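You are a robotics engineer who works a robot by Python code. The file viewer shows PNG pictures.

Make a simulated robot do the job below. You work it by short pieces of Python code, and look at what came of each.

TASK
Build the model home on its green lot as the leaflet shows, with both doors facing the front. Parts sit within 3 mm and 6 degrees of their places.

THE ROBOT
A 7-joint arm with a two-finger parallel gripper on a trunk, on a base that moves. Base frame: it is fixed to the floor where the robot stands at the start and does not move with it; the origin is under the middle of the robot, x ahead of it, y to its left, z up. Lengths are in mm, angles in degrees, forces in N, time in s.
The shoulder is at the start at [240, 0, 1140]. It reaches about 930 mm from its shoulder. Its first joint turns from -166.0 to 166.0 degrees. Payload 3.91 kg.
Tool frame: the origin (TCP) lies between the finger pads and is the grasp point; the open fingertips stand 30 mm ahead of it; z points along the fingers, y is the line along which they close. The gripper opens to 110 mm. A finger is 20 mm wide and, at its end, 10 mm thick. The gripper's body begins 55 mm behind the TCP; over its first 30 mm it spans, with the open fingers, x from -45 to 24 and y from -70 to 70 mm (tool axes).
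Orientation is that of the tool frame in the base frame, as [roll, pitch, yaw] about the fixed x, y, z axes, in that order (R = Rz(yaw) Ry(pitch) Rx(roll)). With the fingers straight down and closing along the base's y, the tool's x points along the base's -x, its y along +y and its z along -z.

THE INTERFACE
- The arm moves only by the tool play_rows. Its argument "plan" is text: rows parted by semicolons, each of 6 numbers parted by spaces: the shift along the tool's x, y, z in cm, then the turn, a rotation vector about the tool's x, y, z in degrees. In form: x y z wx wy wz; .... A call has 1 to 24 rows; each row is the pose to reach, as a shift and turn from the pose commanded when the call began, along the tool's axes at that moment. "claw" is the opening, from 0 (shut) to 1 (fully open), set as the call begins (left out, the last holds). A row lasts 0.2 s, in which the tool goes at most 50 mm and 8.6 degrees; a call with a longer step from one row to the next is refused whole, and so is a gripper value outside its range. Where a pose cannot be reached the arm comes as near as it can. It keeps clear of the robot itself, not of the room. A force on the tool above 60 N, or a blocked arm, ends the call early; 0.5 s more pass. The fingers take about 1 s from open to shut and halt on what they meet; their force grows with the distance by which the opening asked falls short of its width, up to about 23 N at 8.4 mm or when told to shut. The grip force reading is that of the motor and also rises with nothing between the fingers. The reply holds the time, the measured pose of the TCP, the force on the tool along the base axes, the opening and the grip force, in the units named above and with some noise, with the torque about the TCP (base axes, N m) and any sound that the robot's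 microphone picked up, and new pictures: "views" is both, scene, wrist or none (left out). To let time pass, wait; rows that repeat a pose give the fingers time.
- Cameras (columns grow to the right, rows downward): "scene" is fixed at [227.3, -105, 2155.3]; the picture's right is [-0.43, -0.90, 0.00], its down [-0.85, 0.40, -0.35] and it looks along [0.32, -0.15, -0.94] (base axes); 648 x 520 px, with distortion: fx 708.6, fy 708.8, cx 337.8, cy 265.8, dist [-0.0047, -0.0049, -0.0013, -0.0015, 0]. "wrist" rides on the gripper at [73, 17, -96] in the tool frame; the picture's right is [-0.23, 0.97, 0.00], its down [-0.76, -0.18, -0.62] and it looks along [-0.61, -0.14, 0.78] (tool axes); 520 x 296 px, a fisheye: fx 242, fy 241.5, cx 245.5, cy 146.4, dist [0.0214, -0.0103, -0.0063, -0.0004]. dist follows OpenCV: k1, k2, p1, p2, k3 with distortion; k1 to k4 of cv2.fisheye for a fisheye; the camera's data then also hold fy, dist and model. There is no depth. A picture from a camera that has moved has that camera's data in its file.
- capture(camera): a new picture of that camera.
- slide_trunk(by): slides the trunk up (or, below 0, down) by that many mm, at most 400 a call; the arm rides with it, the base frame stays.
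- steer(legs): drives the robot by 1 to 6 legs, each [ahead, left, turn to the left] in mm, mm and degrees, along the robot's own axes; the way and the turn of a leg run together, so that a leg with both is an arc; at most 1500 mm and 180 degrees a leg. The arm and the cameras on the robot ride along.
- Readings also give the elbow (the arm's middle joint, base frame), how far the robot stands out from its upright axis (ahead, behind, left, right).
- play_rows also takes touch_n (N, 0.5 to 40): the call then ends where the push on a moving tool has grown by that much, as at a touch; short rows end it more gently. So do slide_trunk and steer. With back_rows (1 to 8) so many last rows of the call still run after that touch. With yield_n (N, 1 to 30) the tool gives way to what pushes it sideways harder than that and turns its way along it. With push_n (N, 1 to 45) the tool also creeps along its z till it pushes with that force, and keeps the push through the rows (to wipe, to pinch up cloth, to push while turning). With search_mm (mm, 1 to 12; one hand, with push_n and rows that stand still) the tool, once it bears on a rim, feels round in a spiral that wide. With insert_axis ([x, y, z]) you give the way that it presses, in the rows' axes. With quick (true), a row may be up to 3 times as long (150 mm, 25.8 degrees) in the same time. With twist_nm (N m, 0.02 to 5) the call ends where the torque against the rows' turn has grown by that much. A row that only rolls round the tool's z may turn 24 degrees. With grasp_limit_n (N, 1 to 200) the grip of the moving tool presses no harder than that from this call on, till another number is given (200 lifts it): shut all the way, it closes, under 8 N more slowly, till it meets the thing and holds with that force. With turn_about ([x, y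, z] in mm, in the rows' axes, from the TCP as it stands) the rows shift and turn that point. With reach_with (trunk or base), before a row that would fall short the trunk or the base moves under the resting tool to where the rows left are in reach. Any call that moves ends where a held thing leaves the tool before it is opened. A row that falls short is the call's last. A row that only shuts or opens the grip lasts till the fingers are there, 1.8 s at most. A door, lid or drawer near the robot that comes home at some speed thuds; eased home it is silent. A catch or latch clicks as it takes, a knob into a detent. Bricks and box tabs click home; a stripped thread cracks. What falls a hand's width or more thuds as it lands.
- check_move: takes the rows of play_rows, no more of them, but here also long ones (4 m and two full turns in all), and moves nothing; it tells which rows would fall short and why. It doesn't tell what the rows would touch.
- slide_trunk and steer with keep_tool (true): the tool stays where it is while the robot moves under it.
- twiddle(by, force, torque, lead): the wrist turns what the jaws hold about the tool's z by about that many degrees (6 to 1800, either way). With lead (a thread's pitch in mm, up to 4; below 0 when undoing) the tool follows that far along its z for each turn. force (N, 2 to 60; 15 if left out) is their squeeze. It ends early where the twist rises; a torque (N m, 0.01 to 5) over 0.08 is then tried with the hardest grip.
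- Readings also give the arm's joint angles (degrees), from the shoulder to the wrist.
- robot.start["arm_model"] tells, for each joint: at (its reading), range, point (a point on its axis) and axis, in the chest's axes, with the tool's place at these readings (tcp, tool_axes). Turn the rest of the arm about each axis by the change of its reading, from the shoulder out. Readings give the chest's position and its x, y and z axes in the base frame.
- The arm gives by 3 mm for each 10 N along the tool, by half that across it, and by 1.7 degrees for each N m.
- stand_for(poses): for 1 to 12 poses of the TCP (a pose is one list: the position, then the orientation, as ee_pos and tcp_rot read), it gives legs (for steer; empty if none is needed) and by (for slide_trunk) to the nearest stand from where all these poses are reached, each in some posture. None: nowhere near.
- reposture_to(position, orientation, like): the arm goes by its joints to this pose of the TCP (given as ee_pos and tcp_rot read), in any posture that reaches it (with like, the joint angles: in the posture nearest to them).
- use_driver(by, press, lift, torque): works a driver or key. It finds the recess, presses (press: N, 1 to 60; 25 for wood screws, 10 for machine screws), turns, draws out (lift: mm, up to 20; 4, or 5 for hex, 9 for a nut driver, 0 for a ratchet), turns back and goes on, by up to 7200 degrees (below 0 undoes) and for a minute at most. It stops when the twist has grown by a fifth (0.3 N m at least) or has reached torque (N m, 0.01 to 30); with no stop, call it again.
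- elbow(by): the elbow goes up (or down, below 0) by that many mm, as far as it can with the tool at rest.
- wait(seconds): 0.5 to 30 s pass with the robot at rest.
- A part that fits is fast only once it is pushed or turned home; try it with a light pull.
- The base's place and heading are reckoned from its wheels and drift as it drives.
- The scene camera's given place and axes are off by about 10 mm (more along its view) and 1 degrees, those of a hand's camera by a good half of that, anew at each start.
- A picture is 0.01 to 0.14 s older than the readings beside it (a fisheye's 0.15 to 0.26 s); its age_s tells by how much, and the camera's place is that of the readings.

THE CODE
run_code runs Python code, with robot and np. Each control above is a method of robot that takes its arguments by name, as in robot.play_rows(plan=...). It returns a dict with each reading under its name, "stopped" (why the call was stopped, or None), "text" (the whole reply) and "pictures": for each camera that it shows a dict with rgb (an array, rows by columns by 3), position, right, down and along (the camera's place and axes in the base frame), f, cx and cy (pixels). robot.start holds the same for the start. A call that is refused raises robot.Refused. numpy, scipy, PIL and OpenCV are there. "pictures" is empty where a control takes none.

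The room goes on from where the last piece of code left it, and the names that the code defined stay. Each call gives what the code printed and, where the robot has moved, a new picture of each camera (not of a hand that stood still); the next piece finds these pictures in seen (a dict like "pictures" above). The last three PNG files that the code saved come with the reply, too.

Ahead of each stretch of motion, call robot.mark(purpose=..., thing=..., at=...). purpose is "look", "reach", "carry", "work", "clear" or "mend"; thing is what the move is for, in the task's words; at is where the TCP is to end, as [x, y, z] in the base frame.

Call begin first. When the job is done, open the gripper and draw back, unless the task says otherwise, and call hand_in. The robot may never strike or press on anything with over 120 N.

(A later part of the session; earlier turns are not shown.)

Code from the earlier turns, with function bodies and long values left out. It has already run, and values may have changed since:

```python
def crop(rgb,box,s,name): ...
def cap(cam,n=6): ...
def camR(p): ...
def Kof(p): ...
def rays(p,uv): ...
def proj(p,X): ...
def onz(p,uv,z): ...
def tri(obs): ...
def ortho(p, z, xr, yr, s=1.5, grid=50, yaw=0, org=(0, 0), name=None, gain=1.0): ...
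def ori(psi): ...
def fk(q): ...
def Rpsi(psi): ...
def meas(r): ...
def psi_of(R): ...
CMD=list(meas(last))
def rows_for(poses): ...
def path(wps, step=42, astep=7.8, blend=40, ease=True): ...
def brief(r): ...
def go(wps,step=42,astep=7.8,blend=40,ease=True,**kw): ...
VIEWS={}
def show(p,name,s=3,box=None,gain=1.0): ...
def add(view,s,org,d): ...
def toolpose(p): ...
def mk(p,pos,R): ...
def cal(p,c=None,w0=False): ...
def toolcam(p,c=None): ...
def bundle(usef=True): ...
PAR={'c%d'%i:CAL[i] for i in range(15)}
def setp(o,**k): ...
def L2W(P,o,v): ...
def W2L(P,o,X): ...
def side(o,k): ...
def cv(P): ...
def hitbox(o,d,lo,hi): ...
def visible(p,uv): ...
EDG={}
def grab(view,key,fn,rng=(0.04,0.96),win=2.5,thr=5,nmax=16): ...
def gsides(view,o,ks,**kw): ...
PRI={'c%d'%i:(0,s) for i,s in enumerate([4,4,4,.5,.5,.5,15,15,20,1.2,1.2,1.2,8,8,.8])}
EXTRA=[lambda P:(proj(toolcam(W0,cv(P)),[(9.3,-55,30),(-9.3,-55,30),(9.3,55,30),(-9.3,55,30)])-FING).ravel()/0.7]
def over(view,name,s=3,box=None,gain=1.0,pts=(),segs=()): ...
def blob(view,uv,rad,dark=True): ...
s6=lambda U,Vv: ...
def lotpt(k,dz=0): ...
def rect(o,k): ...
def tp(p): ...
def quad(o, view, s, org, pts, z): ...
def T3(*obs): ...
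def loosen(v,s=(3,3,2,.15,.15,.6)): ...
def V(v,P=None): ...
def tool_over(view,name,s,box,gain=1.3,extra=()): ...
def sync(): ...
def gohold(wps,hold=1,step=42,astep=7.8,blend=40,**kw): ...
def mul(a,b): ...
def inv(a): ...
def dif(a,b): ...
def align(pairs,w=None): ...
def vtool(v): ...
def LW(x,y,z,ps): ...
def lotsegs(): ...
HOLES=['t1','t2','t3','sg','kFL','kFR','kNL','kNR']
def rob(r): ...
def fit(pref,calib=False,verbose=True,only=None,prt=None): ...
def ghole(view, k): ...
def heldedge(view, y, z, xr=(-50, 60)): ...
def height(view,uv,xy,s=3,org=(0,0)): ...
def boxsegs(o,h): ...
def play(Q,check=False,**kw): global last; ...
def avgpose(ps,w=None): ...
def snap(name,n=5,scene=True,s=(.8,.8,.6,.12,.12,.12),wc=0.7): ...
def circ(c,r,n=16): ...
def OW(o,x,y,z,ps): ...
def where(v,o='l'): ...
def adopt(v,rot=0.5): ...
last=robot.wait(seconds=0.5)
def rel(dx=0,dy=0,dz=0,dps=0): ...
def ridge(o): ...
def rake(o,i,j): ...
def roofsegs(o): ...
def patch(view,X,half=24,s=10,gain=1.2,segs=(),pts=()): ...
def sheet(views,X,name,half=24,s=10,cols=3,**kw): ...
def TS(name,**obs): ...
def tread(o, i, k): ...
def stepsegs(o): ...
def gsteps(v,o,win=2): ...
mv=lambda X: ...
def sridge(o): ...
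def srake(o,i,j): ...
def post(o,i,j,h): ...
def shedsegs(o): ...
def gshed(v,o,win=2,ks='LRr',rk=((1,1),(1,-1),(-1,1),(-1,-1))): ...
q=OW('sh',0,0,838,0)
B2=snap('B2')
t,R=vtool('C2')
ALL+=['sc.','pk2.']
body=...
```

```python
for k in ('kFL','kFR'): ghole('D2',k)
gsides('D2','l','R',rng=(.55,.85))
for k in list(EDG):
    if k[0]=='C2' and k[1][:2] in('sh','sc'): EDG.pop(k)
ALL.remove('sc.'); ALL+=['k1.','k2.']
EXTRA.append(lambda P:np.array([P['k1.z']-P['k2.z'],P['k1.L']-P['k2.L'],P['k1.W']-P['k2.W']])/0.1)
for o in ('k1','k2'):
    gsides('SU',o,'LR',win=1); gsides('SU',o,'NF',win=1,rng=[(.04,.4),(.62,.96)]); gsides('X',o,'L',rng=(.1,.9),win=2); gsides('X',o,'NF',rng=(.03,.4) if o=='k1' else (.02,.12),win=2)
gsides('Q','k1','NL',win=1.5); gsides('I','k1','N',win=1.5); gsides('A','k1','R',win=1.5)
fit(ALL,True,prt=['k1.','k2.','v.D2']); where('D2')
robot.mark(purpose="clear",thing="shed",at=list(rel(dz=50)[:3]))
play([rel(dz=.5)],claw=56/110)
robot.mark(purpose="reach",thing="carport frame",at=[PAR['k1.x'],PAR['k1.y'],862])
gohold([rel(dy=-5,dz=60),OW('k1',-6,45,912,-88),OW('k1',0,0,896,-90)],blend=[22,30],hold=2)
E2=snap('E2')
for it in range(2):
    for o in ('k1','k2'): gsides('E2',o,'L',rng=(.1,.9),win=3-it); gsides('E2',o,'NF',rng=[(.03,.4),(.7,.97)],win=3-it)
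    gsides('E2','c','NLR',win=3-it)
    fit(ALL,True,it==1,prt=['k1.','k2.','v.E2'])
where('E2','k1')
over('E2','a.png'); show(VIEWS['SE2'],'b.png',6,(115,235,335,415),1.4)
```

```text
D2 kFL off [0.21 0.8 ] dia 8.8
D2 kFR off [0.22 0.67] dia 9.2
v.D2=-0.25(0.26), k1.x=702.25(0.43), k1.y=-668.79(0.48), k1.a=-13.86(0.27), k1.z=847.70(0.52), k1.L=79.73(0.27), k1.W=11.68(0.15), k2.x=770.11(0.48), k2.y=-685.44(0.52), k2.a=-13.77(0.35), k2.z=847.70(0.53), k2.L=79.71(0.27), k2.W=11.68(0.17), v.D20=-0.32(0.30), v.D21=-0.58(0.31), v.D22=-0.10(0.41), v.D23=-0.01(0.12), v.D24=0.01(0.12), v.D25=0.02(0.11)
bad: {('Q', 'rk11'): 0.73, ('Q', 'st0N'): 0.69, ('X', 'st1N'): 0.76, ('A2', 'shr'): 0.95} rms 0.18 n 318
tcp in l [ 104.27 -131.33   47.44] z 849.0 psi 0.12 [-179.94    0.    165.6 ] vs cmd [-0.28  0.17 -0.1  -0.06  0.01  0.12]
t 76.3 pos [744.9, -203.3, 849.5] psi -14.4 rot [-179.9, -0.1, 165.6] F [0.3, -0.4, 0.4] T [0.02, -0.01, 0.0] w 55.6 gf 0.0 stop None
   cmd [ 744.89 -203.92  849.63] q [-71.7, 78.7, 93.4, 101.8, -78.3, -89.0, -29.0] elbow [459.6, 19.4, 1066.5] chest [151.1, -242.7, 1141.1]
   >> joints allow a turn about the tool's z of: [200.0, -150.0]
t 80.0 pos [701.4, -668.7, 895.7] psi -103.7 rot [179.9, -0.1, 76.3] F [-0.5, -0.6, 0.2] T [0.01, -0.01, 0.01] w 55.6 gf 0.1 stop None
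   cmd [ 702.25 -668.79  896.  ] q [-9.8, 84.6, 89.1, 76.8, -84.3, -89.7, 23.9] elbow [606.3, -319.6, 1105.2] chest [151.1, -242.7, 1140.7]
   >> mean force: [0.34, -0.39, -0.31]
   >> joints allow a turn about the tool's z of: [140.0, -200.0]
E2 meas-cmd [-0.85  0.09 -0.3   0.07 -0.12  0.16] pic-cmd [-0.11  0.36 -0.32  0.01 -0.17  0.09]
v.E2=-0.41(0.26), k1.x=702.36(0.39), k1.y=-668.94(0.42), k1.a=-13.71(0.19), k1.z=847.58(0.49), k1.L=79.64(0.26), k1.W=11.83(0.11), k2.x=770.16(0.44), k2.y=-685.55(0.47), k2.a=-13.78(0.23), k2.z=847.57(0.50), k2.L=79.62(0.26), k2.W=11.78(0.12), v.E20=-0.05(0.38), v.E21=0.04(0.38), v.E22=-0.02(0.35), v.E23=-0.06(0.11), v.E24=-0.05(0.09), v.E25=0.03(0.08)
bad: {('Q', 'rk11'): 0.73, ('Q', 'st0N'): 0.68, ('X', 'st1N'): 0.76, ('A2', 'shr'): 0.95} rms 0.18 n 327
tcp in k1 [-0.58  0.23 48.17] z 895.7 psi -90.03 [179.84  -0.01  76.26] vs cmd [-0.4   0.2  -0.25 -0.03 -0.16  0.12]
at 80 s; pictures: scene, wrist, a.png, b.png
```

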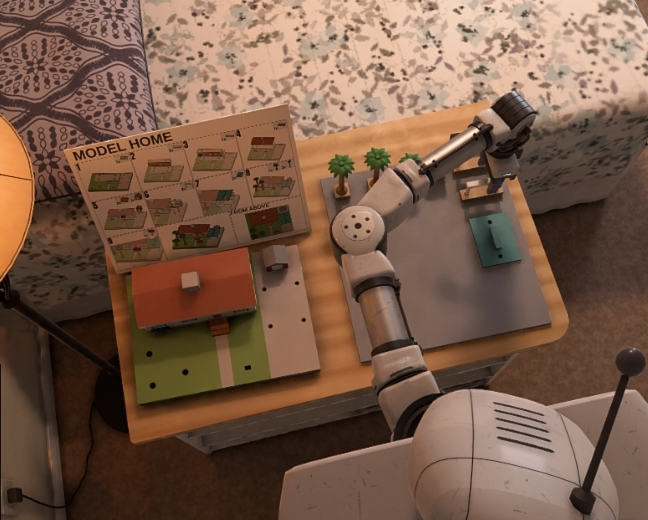

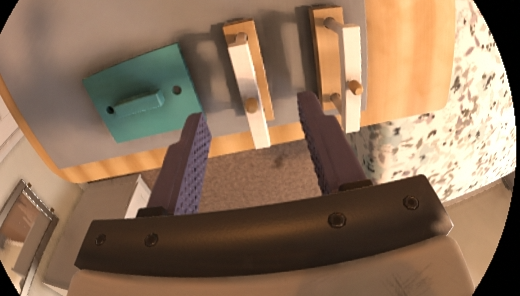

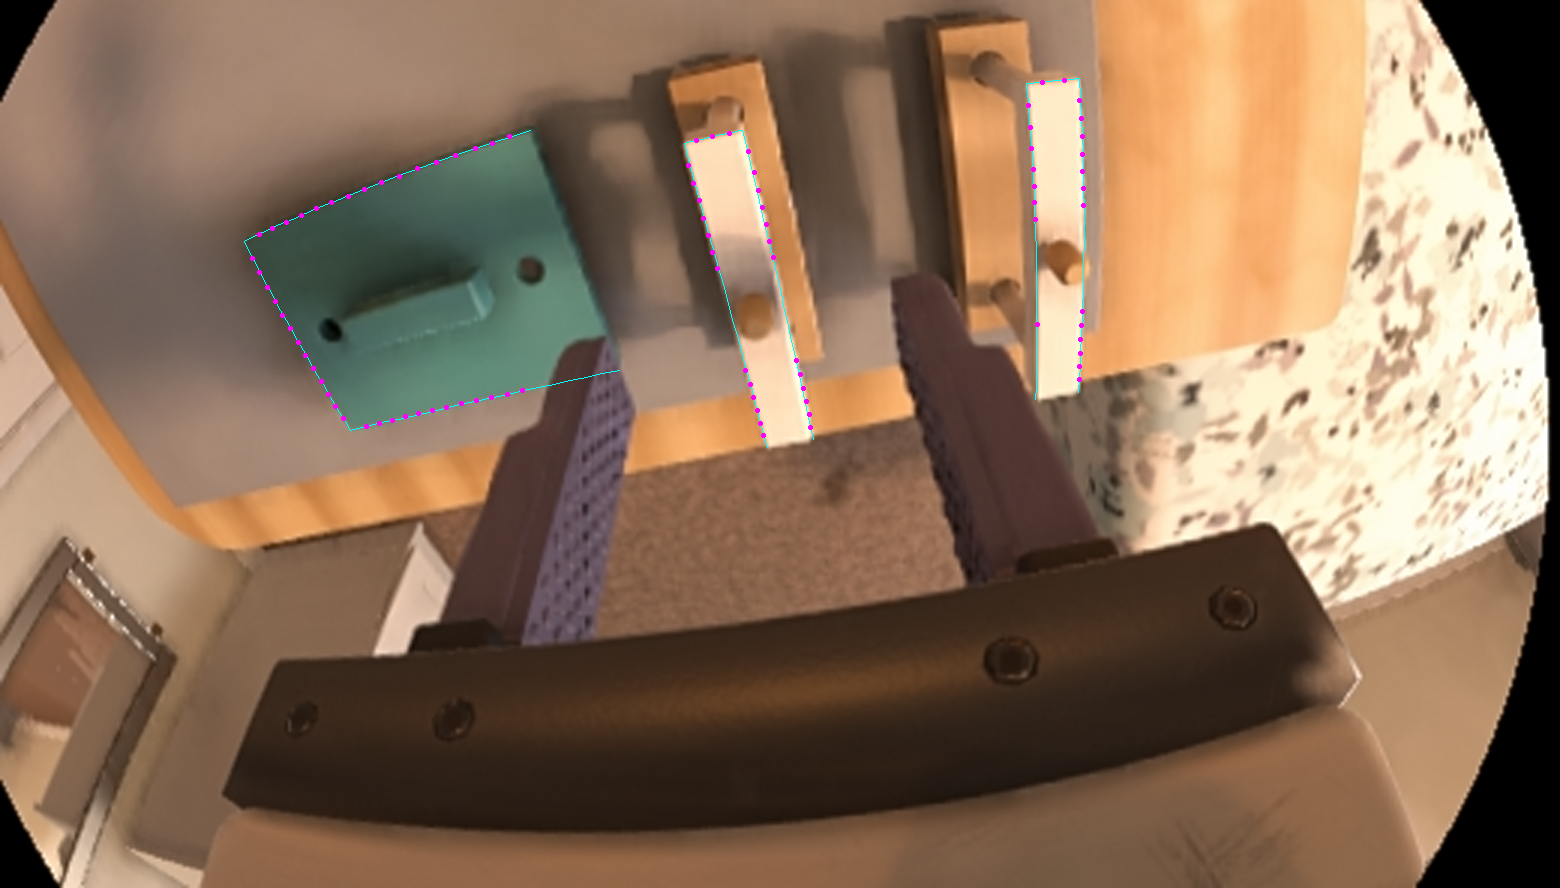

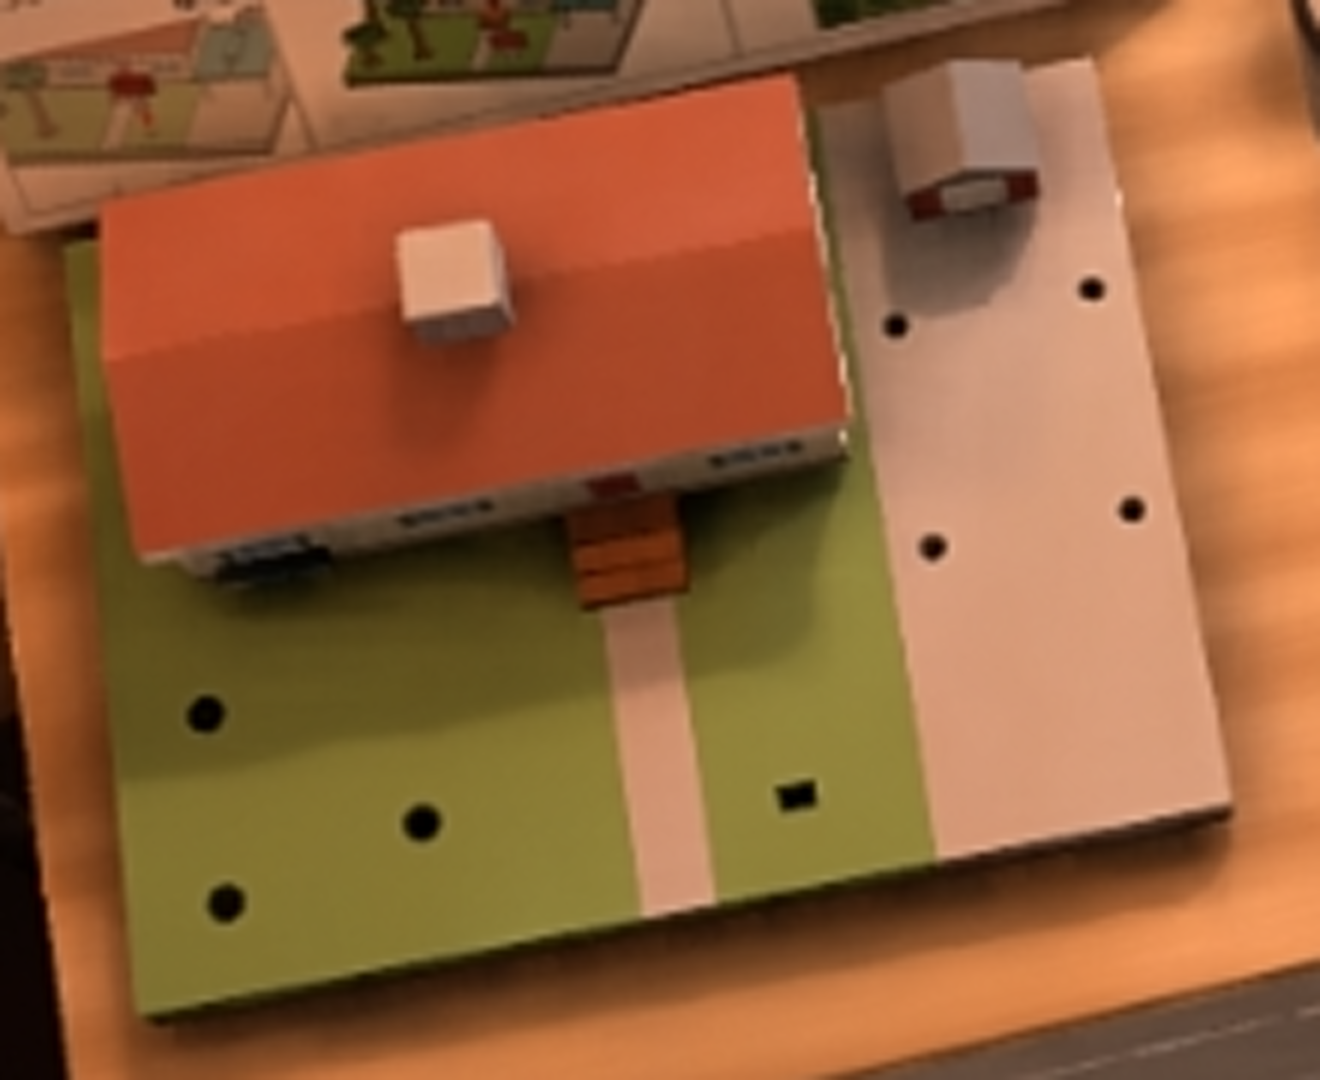

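```python
for o in ('k1','k2'): gsides('E2',o,'R',rng=(.1,.9),win=2)
fit(ALL,True,prt=['k1.','k2.','v.E2'])
adopt('E2')
q=OW('k1',0,0,863,-90)
go([q],step=16,claw=22/110)
play([q],claw=0)
F2=snap('F2')
if 10<last['gripper_width']<13:
    robot.mark(purpose="carry",thing="carport frame",at=list(LW(50,-131,863,0)[:3]))
    go([rel(dz=30)],step=10)
    G2=snap('G2'); show(F2,'a.png',2.5); show(G2,'b.png',2.5)
```

```text
v.E2=-0.40(0.26), k1.x=702.36(0.39), k1.y=-668.94(0.42), k1.a=-13.71(0.19), k1.z=847.59(0.48), k1.L=79.65(0.22), k1.W=11.83(0.11), k2.x=770.15(0.43), k2.y=-685.54(0.46), k2.a=-13.78(0.23), k2.z=847.58(0.49), k2.L=79.64(0.22), k2.W=11.78(0.12), v.E20=-0.05(0.38), v.E21=0.04(0.38), v.E22=-0.03(0.33), v.E23=-0.06(0.11), v.E24=-0.05(0.09), v.E25=0.03(0.08)
bad: {('Q', 'rk11'): 0.73, ('Q', 'st0N'): 0.68, ('X', 'st1N'): 0.76, ('A2', 'shr'): 0.95} rms 0.18 n 328
t 81.3 pos [702.7, -669.1, 863.4] psi -103.7 rot [179.9, -0.1, 76.3] F [-0.5, 0.2, -0.2] T [0.0, 0.02, 0.02] w 21.9 gf 0.1 stop None
   cmd [ 702.36 -668.94  863.  ] q [-9.5, 81.8, 90.4, 75.9, -81.9, -87.7, 24.3] elbow [600.4, -323.6, 1089.5] chest [151.1, -242.8, 1140.7]
   >> joints allow a turn about the tool's z of: [140.0, -200.0]
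t 82.0 pos [702.7, -669.0, 863.4] psi -103.7 rot [179.9, -0.1, 76.3] F [0.4, -0.2, -0.2] T [0.01, 0.03, 0.01] w 11.0 gf 22.2 stop None
   cmd [ 702.36 -668.94  863.  ] q [-9.5, 81.8, 90.4, 75.9, -81.9, -87.6, 24.3] elbow [600.4, -323.6, 1089.5] chest [151.1, -242.7, 1140.7]
   >> mean force: [-0.14, -0.15, 0.18]
   >> joints allow a turn about the tool's z of: [140.0, -200.0]
F2 meas-cmd [ 0.34 -0.06  0.4   0.07 -0.12  0.01] pic-cmd [-0.56 -0.46  0.95  0.02 -0.22 -0.08]
t 83.5 pos [703.2, -669.1, 893.5] psi -103.8 rot [179.8, -0.1, 76.2] F [-0.1, 0.4, -0.6] T [0.03, -0.01, 0.01] w 11.0 gf 23.3 stop None
   cmd [ 702.36 -668.94  893.  ] q [-9.6, 84.3, 89.1, 76.6, -84.1, -89.5, 24.0] elbow [603.0, -320.6, 1105.2] chest [151.2, -242.8, 1140.8]
   >> joints allow a turn about the tool's z of: [140.0, -200.0]
G2 meas-cmd [ 0.84 -0.16  0.5   0.05 -0.22 -0.09] pic-cmd [-0.16 -0.52 -0.14 -0.01 -0.26 -0.05]
at 83 s; pictures: scene, wrist, a.png, b.png
```

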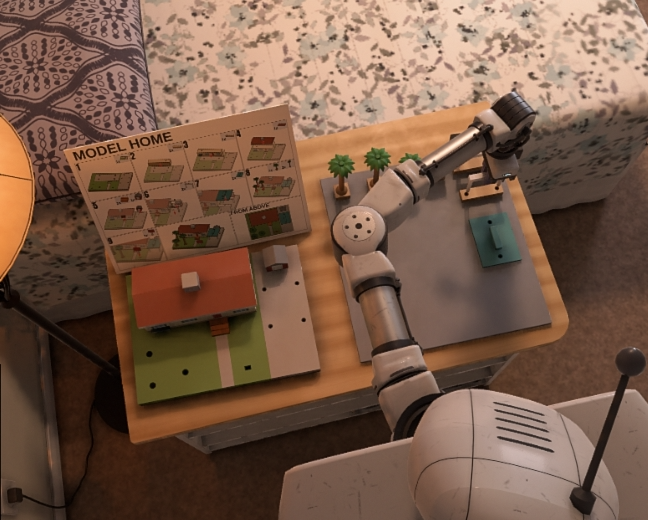

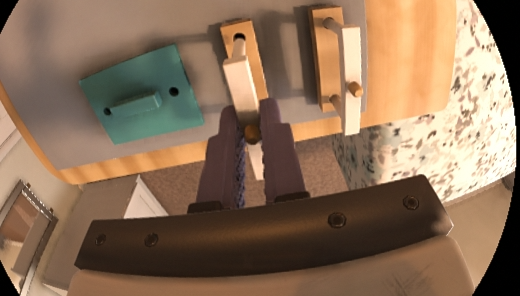

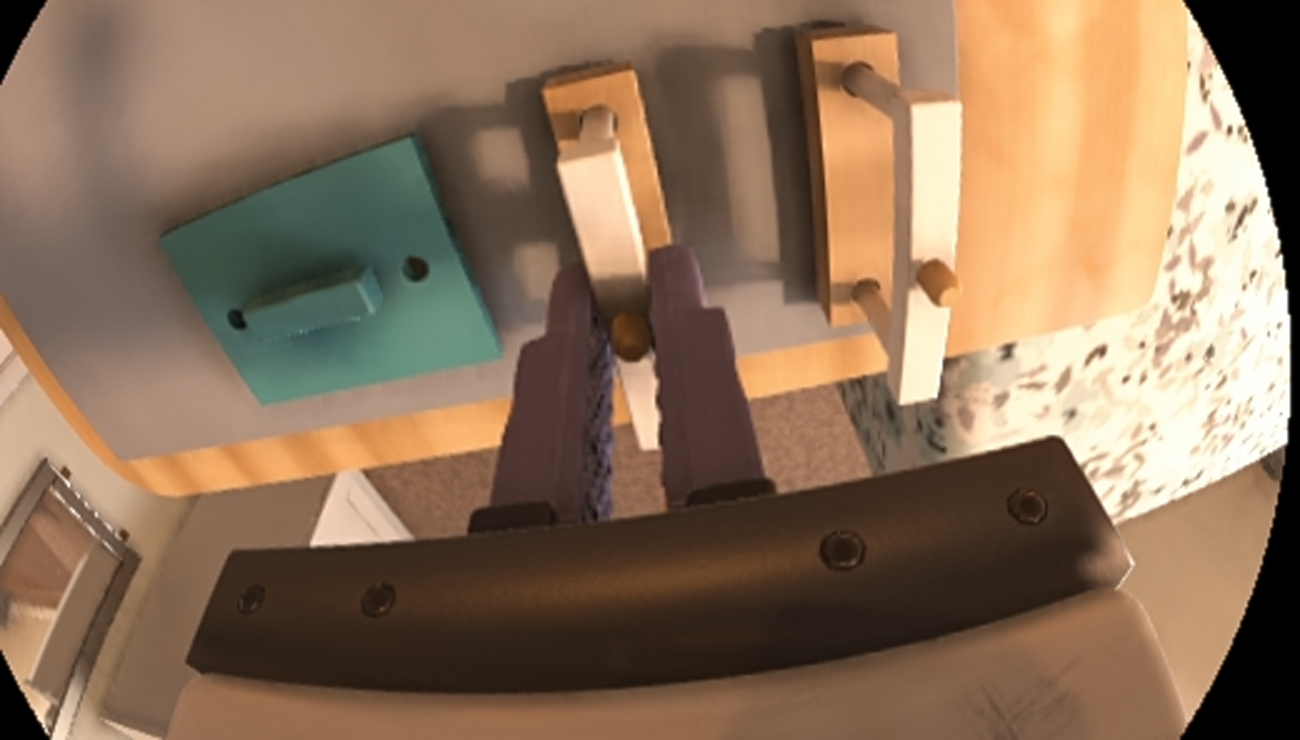

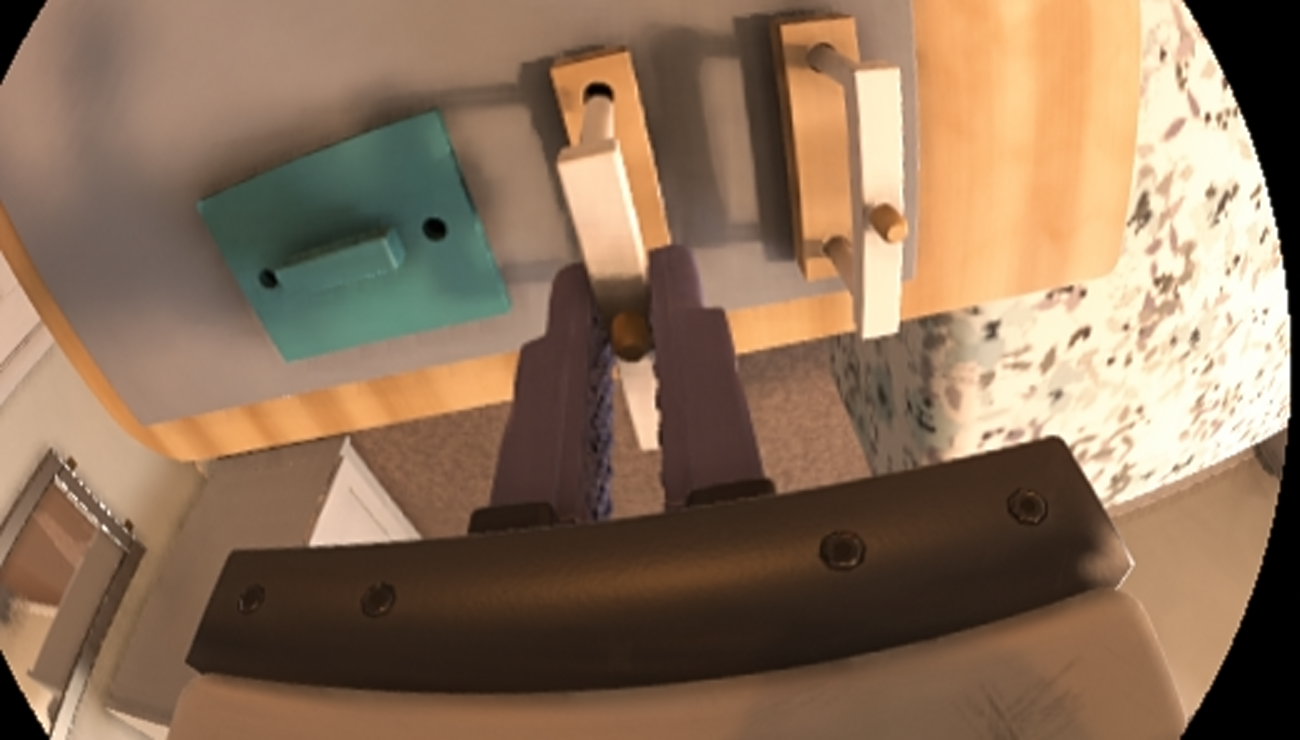

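```python
gohold([LW(55,-240,905,-90),LW(50,-138,888,-90)],blend=70,hold=2)
H3=snap('H3')
def heldfit(view,o,dz,L_,W,ps,sides):
    t,R=vtool(view); setp(o,x=t[0],y=t[1],a=psi_of(R)-ps,z=t[2]+dz,L=L_,W=W); PRI[o+'.L']=(L_,.15); PRI[o+'.W']=(W,.15); PRI[o+'.z']=(t[2]+dz,.5)
    for it in range(2):
        for k,rng in sides: gsides(view,o,k,rng=rng,win=3-1.5*it)
        fit([o+'.'],verbose=it==1)
    where(view,o)
heldfit('G2','kh',-16,79.7,11.8,-90,[('LR',(.15,.85)),('NF',(.03,.3))])
over('H3','a.png',segs=lotsegs(),pts=[lotpt(k)(PAR) for k in HOLES])
sheet(['G2'],L2W(PAR,'kh',(0,10,0)),'b.png',half=85,s=5,segs=circ(L2W(PAR,'kh',(0,34,-56)),4))
```

```text
t 86.7 pos [692.6, -197.2, 888.4] psi -105.0 rot [-179.9, 0.2, 75.0] F [-0.1, 0.4, 1.0] T [0.0, -0.03, 0.0] w 11.0 gf 23.4 stop None
   cmd [ 690.4 -196.6  888. ] q [-79.0, 84.5, 93.5, 113.9, -83.6, -89.0, 56.8] elbow [424.3, 49.3, 1102.7] chest [151.1, -242.7, 1141.0]
   >> mean force: [-0.07, 0.14, -0.33]
   >> joints allow a turn about the tool's z of: [110.0, -230.0]
H3 meas-cmd [ 2.2  -0.6   0.4  -0.17  0.15 -0.48] pic-cmd [ 0.62  0.21  0.22 -0.08  0.04 -0.24]
kh.x=703.23(0.46), kh.y=-669.53(0.22), kh.a=-13.57(0.90), kh.z=877.47(0.49), kh.L=79.70(0.15), kh.W=12.08(0.11)
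bad: {} rms 0.28 n 3
tcp in kh [-0.69  0.18 15.66] z 893.1 psi -90.20 [179.83  -0.06  76.24] vs cmd [ 0.25 -0.25  0.13  0.02 -0.18 -0.05]
at 87 s; pictures: scene, wrist, a.png, b.png
```

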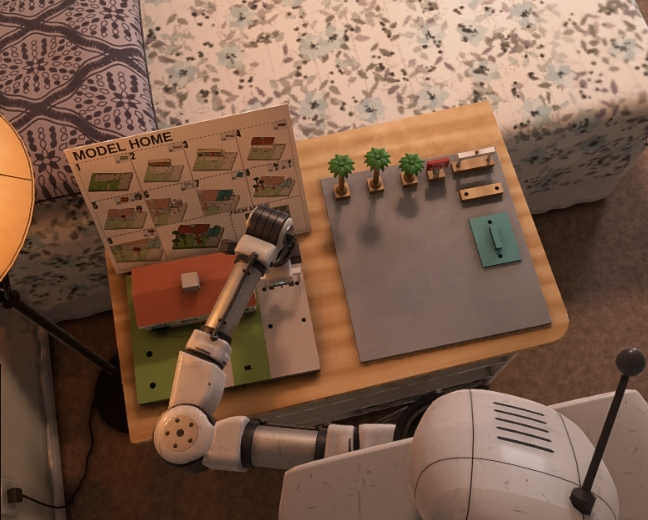

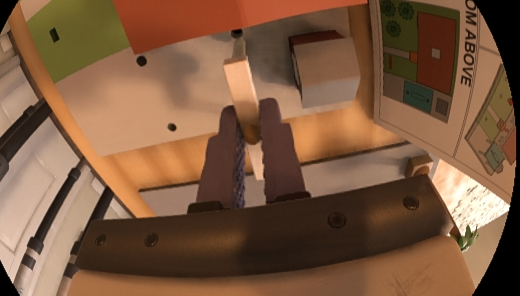

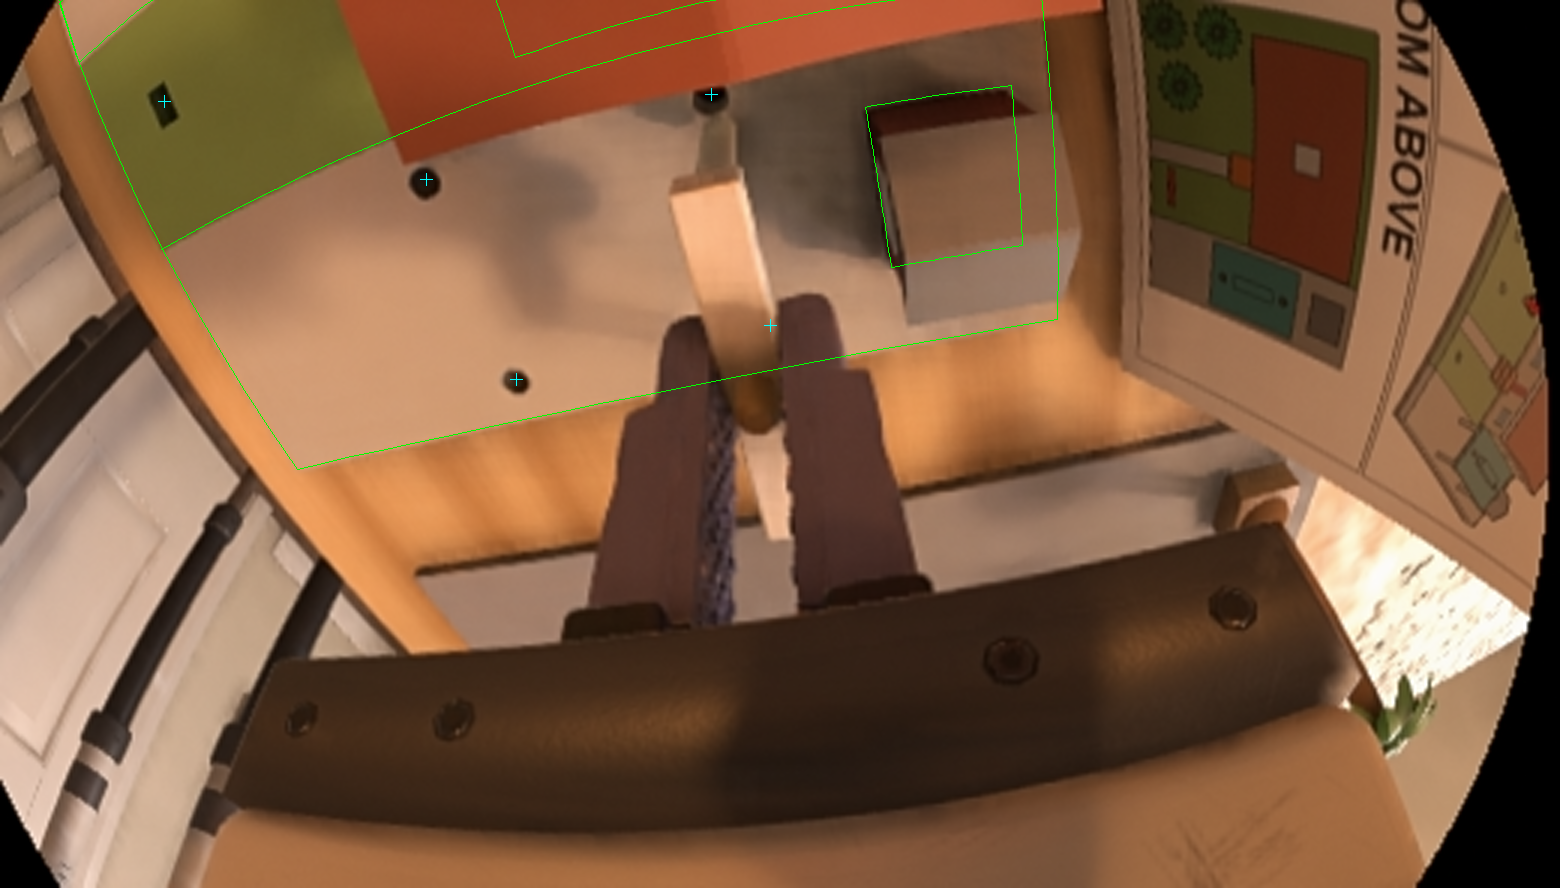

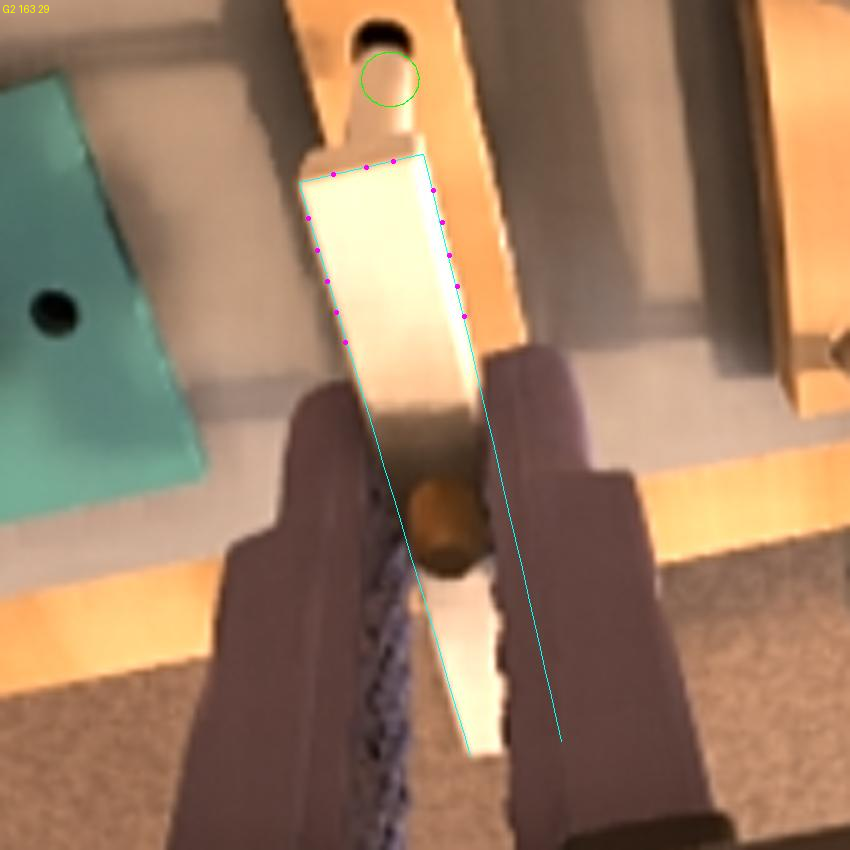

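```python
for it in range(2):
    for k in ('kNL','kNR','sg'): ghole('H3',k)
    gsides('H3','l','R',rng=(.03,.97)); gsides('H3','l','N',rng=(.55,.97)); grab('H3','drvL',rect('drv','L'),rng=(.03,.35),thr=2)
    fit(ALL,True,it==1,prt=['v.H3','c0','c1','c2','c3','c4','c5'])
where('H3')
adopt('H3')
go([LW(50.3,-131,881,-90)],step=6)
r=play([LW(50.3,-131,z,-90) for z in (878,875,872,868,864,860)],touch_n=4)
I2=snap('I2')
over('I2','a.png',gain=1.2,segs=lotsegs(),pts=[lotpt(k)(PAR) for k in HOLES])
```

```text
H3 kNL off [-0.95 -0.56] dia 9.4
H3 kNR off [-0.68 -0.75] dia 8.8
H3 sg off [-1.29 -0.86] dia 12.1
H3 kNL off [-0.07  0.03] dia 9.4
H3 kNR off [ 0.03 -0.09] dia 8.8
H3 sg off [-0.16 -0.11] dia 12.1
v.H3=-0.01(0.10), v.H30=0.75(0.40), v.H31=0.31(0.35), v.H32=-0.06(0.39), v.H33=-0.04(0.10), v.H34=-0.01(0.10), v.H35=-0.08(0.09), c0=1.32(0.22), c1=-2.45(0.20), c2=1.69(0.33), c3=0.55(0.04), c4=-0.00(0.05), c5=-0.06(0.06), c10=-0.40(0.10), c11=-0.01(0.05), c12=-2.33(0.74), c13=-1.87(0.93), c14=-0.01(0.08)
bad: {('Q', 'rk11'): 0.73, ('Q', 'st0N'): 0.68, ('X', 'st1N'): 0.76, ('A2', 'shr'): 0.95} rms 0.18 n 337
tcp in l [  51.72 -137.37   86.64] z 888.2 psi -90.35 [-179.97    0.14   75.13] vs cmd [ 1.8   0.16  0.17 -0.13  0.06 -0.35]
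t 87.7 pos [691.4, -190.7, 881.3] psi -104.4 rot [180.0, 0.1, 75.6] F [-0.2, -0.6, 0.5] T [-0.01, -0.01, 0.01] w 11.0 gf 23.1 stop None
   cmd [ 692.41 -189.91  881.  ] q [-79.7, 83.9, 94.2, 113.6, -82.8, -88.5, 57.3] elbow [421.7, 51.6, 1099.8] chest [151.1, -242.7, 1141.0]
   >> joints allow a turn about the tool's z of: [110.0, -230.0]
t 89.6 pos [691.7, -191.3, 863.3] psi -104.4 rot [180.0, 0.0, 75.6] F [0.6, -0.5, -0.1] T [-0.02, -0.01, 0.0] w 11.0 gf 23.5 stop stopped in row 6: the force on the tool changed by as much as was asked; the commanded pose now lies on the row's line, as far along as the tool got
   cmd [ 692.41 -189.91  863.1 ] q [-79.6, 82.5, 95.9, 113.1, -80.8, -87.5, 57.5] elbow [420.8, 46.2, 1087.3] chest [151.0, -242.7, 1141.0]
   >> joints allow a turn about the tool's z of: [110.0, -240.0]
   >> stopped in row 6: the force on the tool changed by as much as was asked; the commanded pose now lies on the row's line, as far along as the tool got
I2 meas-cmd [-0.71 -1.39  0.2   0.   -0.    0.12] pic-cmd [-0.53 -0.85 -0.22 -0.14  0.02  0.2 ]
at 90 s; pictures: scene, wrist, a.png
```

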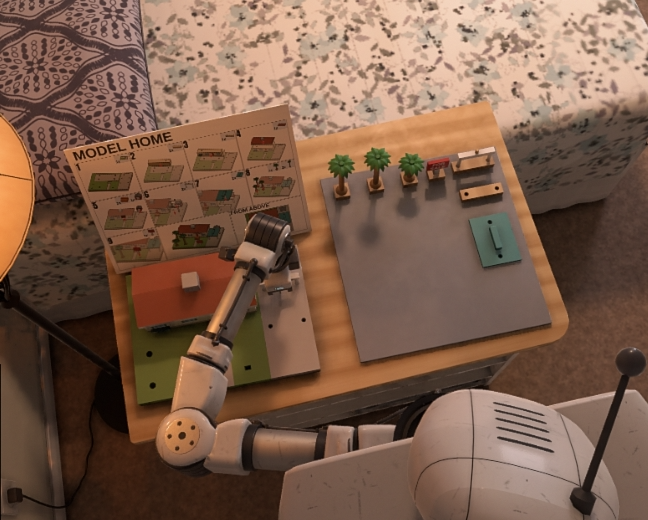

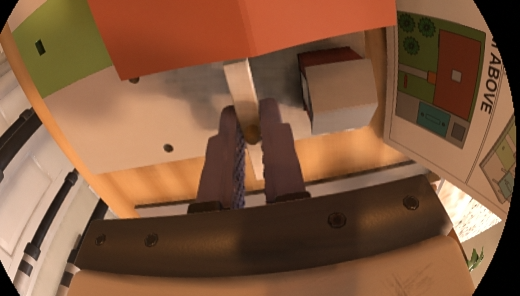

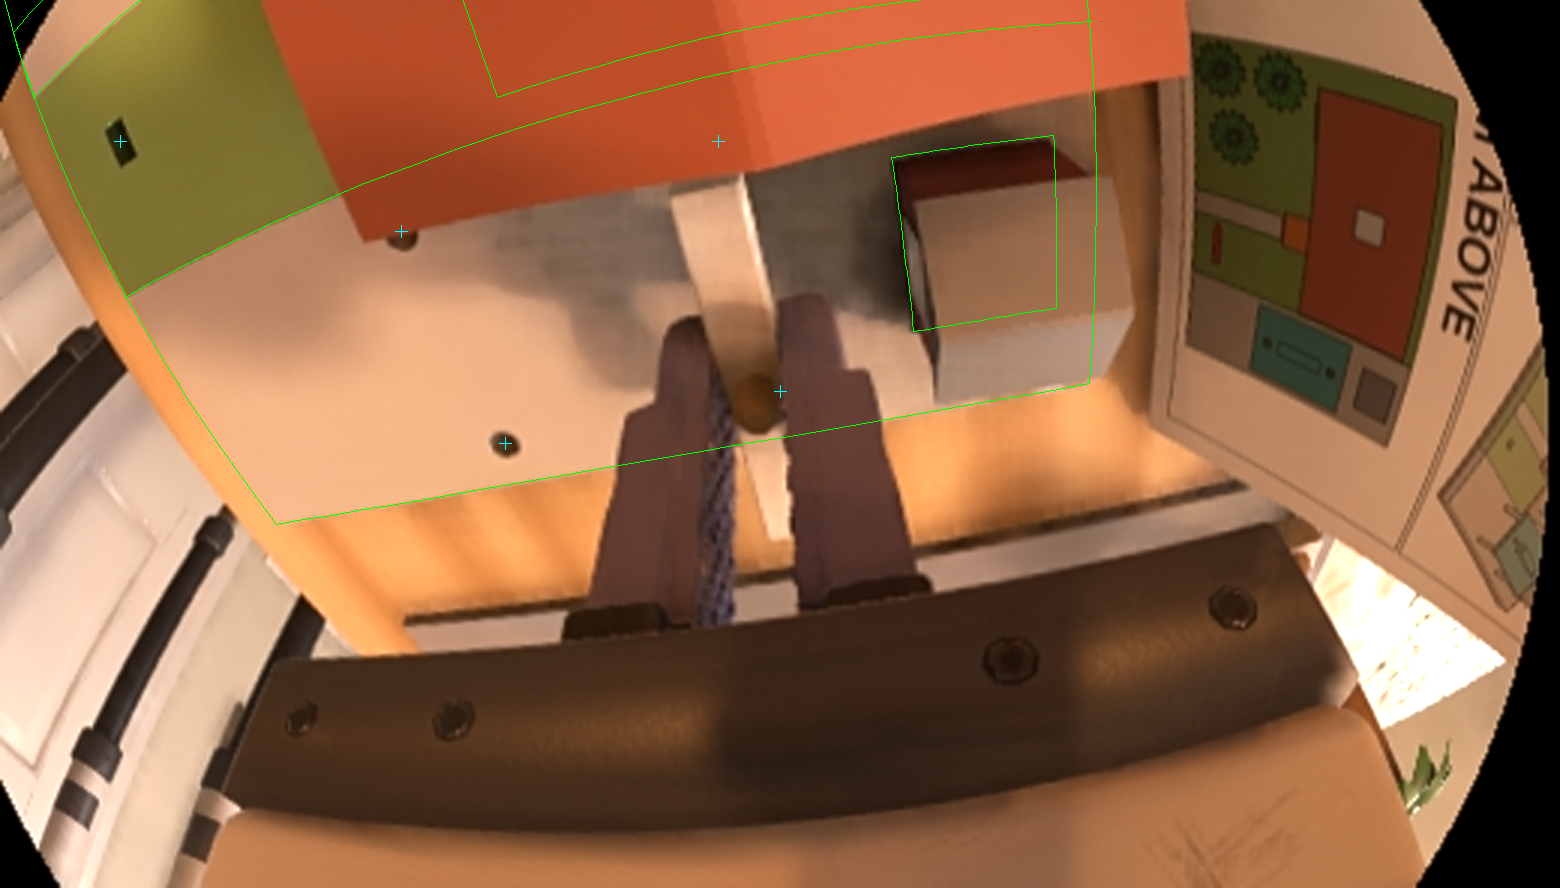

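```python
robot.mark(purpose="clear",thing="carport frame",at=list(rel(dz=45)[:3]))
play([rel(dz=.3)],claw=22/110)
robot.mark(purpose="reach",thing="second carport frame",at=[PAR['k2.x'],PAR['k2.y'],863])
wp=[rel(dz=52),LW(150,-430,914,-89.5),OW('k2',0,0,897,-90)]
Qp=path(wp,blend=[20,70]); txt=robot.check_move(plan=rows_for([(q[:3],Rpsi(q[3])) for q in list(Qp)+[np.array(OW('k2',0,0,862,-90))]]))['text']; print(txt)
assert 'every row' in txt
gohold(wp,blend=[20,70],hold=2)
J2=snap('J2')
for it in range(2):
    gsides('J2','k2','LR',rng=(.1,.9),win=4-2*it); gsides('J2','k2','NF',rng=[(.03,.4)],win=4-2*it)
    gsides('J2','c','NLR',win=3-it)
    fit(ALL,True,it==1,prt=['k2.','v.J2'])
where('J2','k2')
over('J2','a.png'); show(VIEWS['SJ2'],'b.png',6,(115,235,335,415),1.4)
```

```text
t 90.4 pos [691.7, -191.3, 863.3] psi -104.4 rot [180.0, 0.1, 75.6] F [0.1, 0.0, -0.5] T [0.0, -0.02, 0.01] w 22.2 gf 0.0 stop None
   cmd [ 692.41 -189.91  863.4 ] q [-79.7, 82.5, 95.9, 113.1, -80.8, -87.5, 57.5] elbow [420.8, 46.2, 1087.3] chest [151.1, -242.7, 1141.0]
   >> joints allow a turn about the tool's z of: [110.0, -240.0]
every row is in reach
t 94.3 pos [770.0, -686.3, 896.9] psi -103.9 rot [-179.8, -0.2, 76.1] F [-0.4, -0.9, 0.0] T [0.0, 0.02, 0.0] w 22.2 gf 0.1 stop None
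   cmd [ 770.13 -685.53  897.  ] q [-1.4, 85.9, 88.7, 54.6, -86.0, -88.8, 37.7] elbow [592.4, -372.0, 1112.2] chest [151.2, -242.7, 1136.6]
   >> mean force: [0.22, -0.56, -0.05]
   >> joints allow a turn about the tool's z of: [130.0, -210.0]
J2 meas-cmd [-0.13 -0.77 -0.1   0.24  0.15 -0.12] pic-cmd [-0.45 -0.83 -0.63  0.04  0.19 -0.03]
v.J2=-0.09(0.49), k2.x=769.98(0.39), k2.y=-685.64(0.42), k2.a=-13.87(0.22), k2.z=847.73(0.46), k2.L=79.71(0.21), k2.W=11.96(0.11), v.J20=0.46(0.40), v.J21=0.32(0.38), v.J22=-0.79(0.40), v.J23=-0.02(0.11), v.J24=0.02(0.09), v.J25=0.12(0.08)
bad: {('Q', 'rk11'): 0.73, ('Q', 'st0N'): 0.69, ('X', 'st1N'): 0.76, ('A2', 'shr'): 0.96, ('J2', 'k2F'): 0.82} rms 0.19 n 344
tcp in k2 [ 0.43 -0.06 48.21] z 895.9 psi -89.85 [-179.84   -0.04   76.29] vs cmd [ 0.24 -0.27 -1.06  0.08  0.14  0.07]
at 94 s; pictures: scene, wrist, a.png, b.png
```

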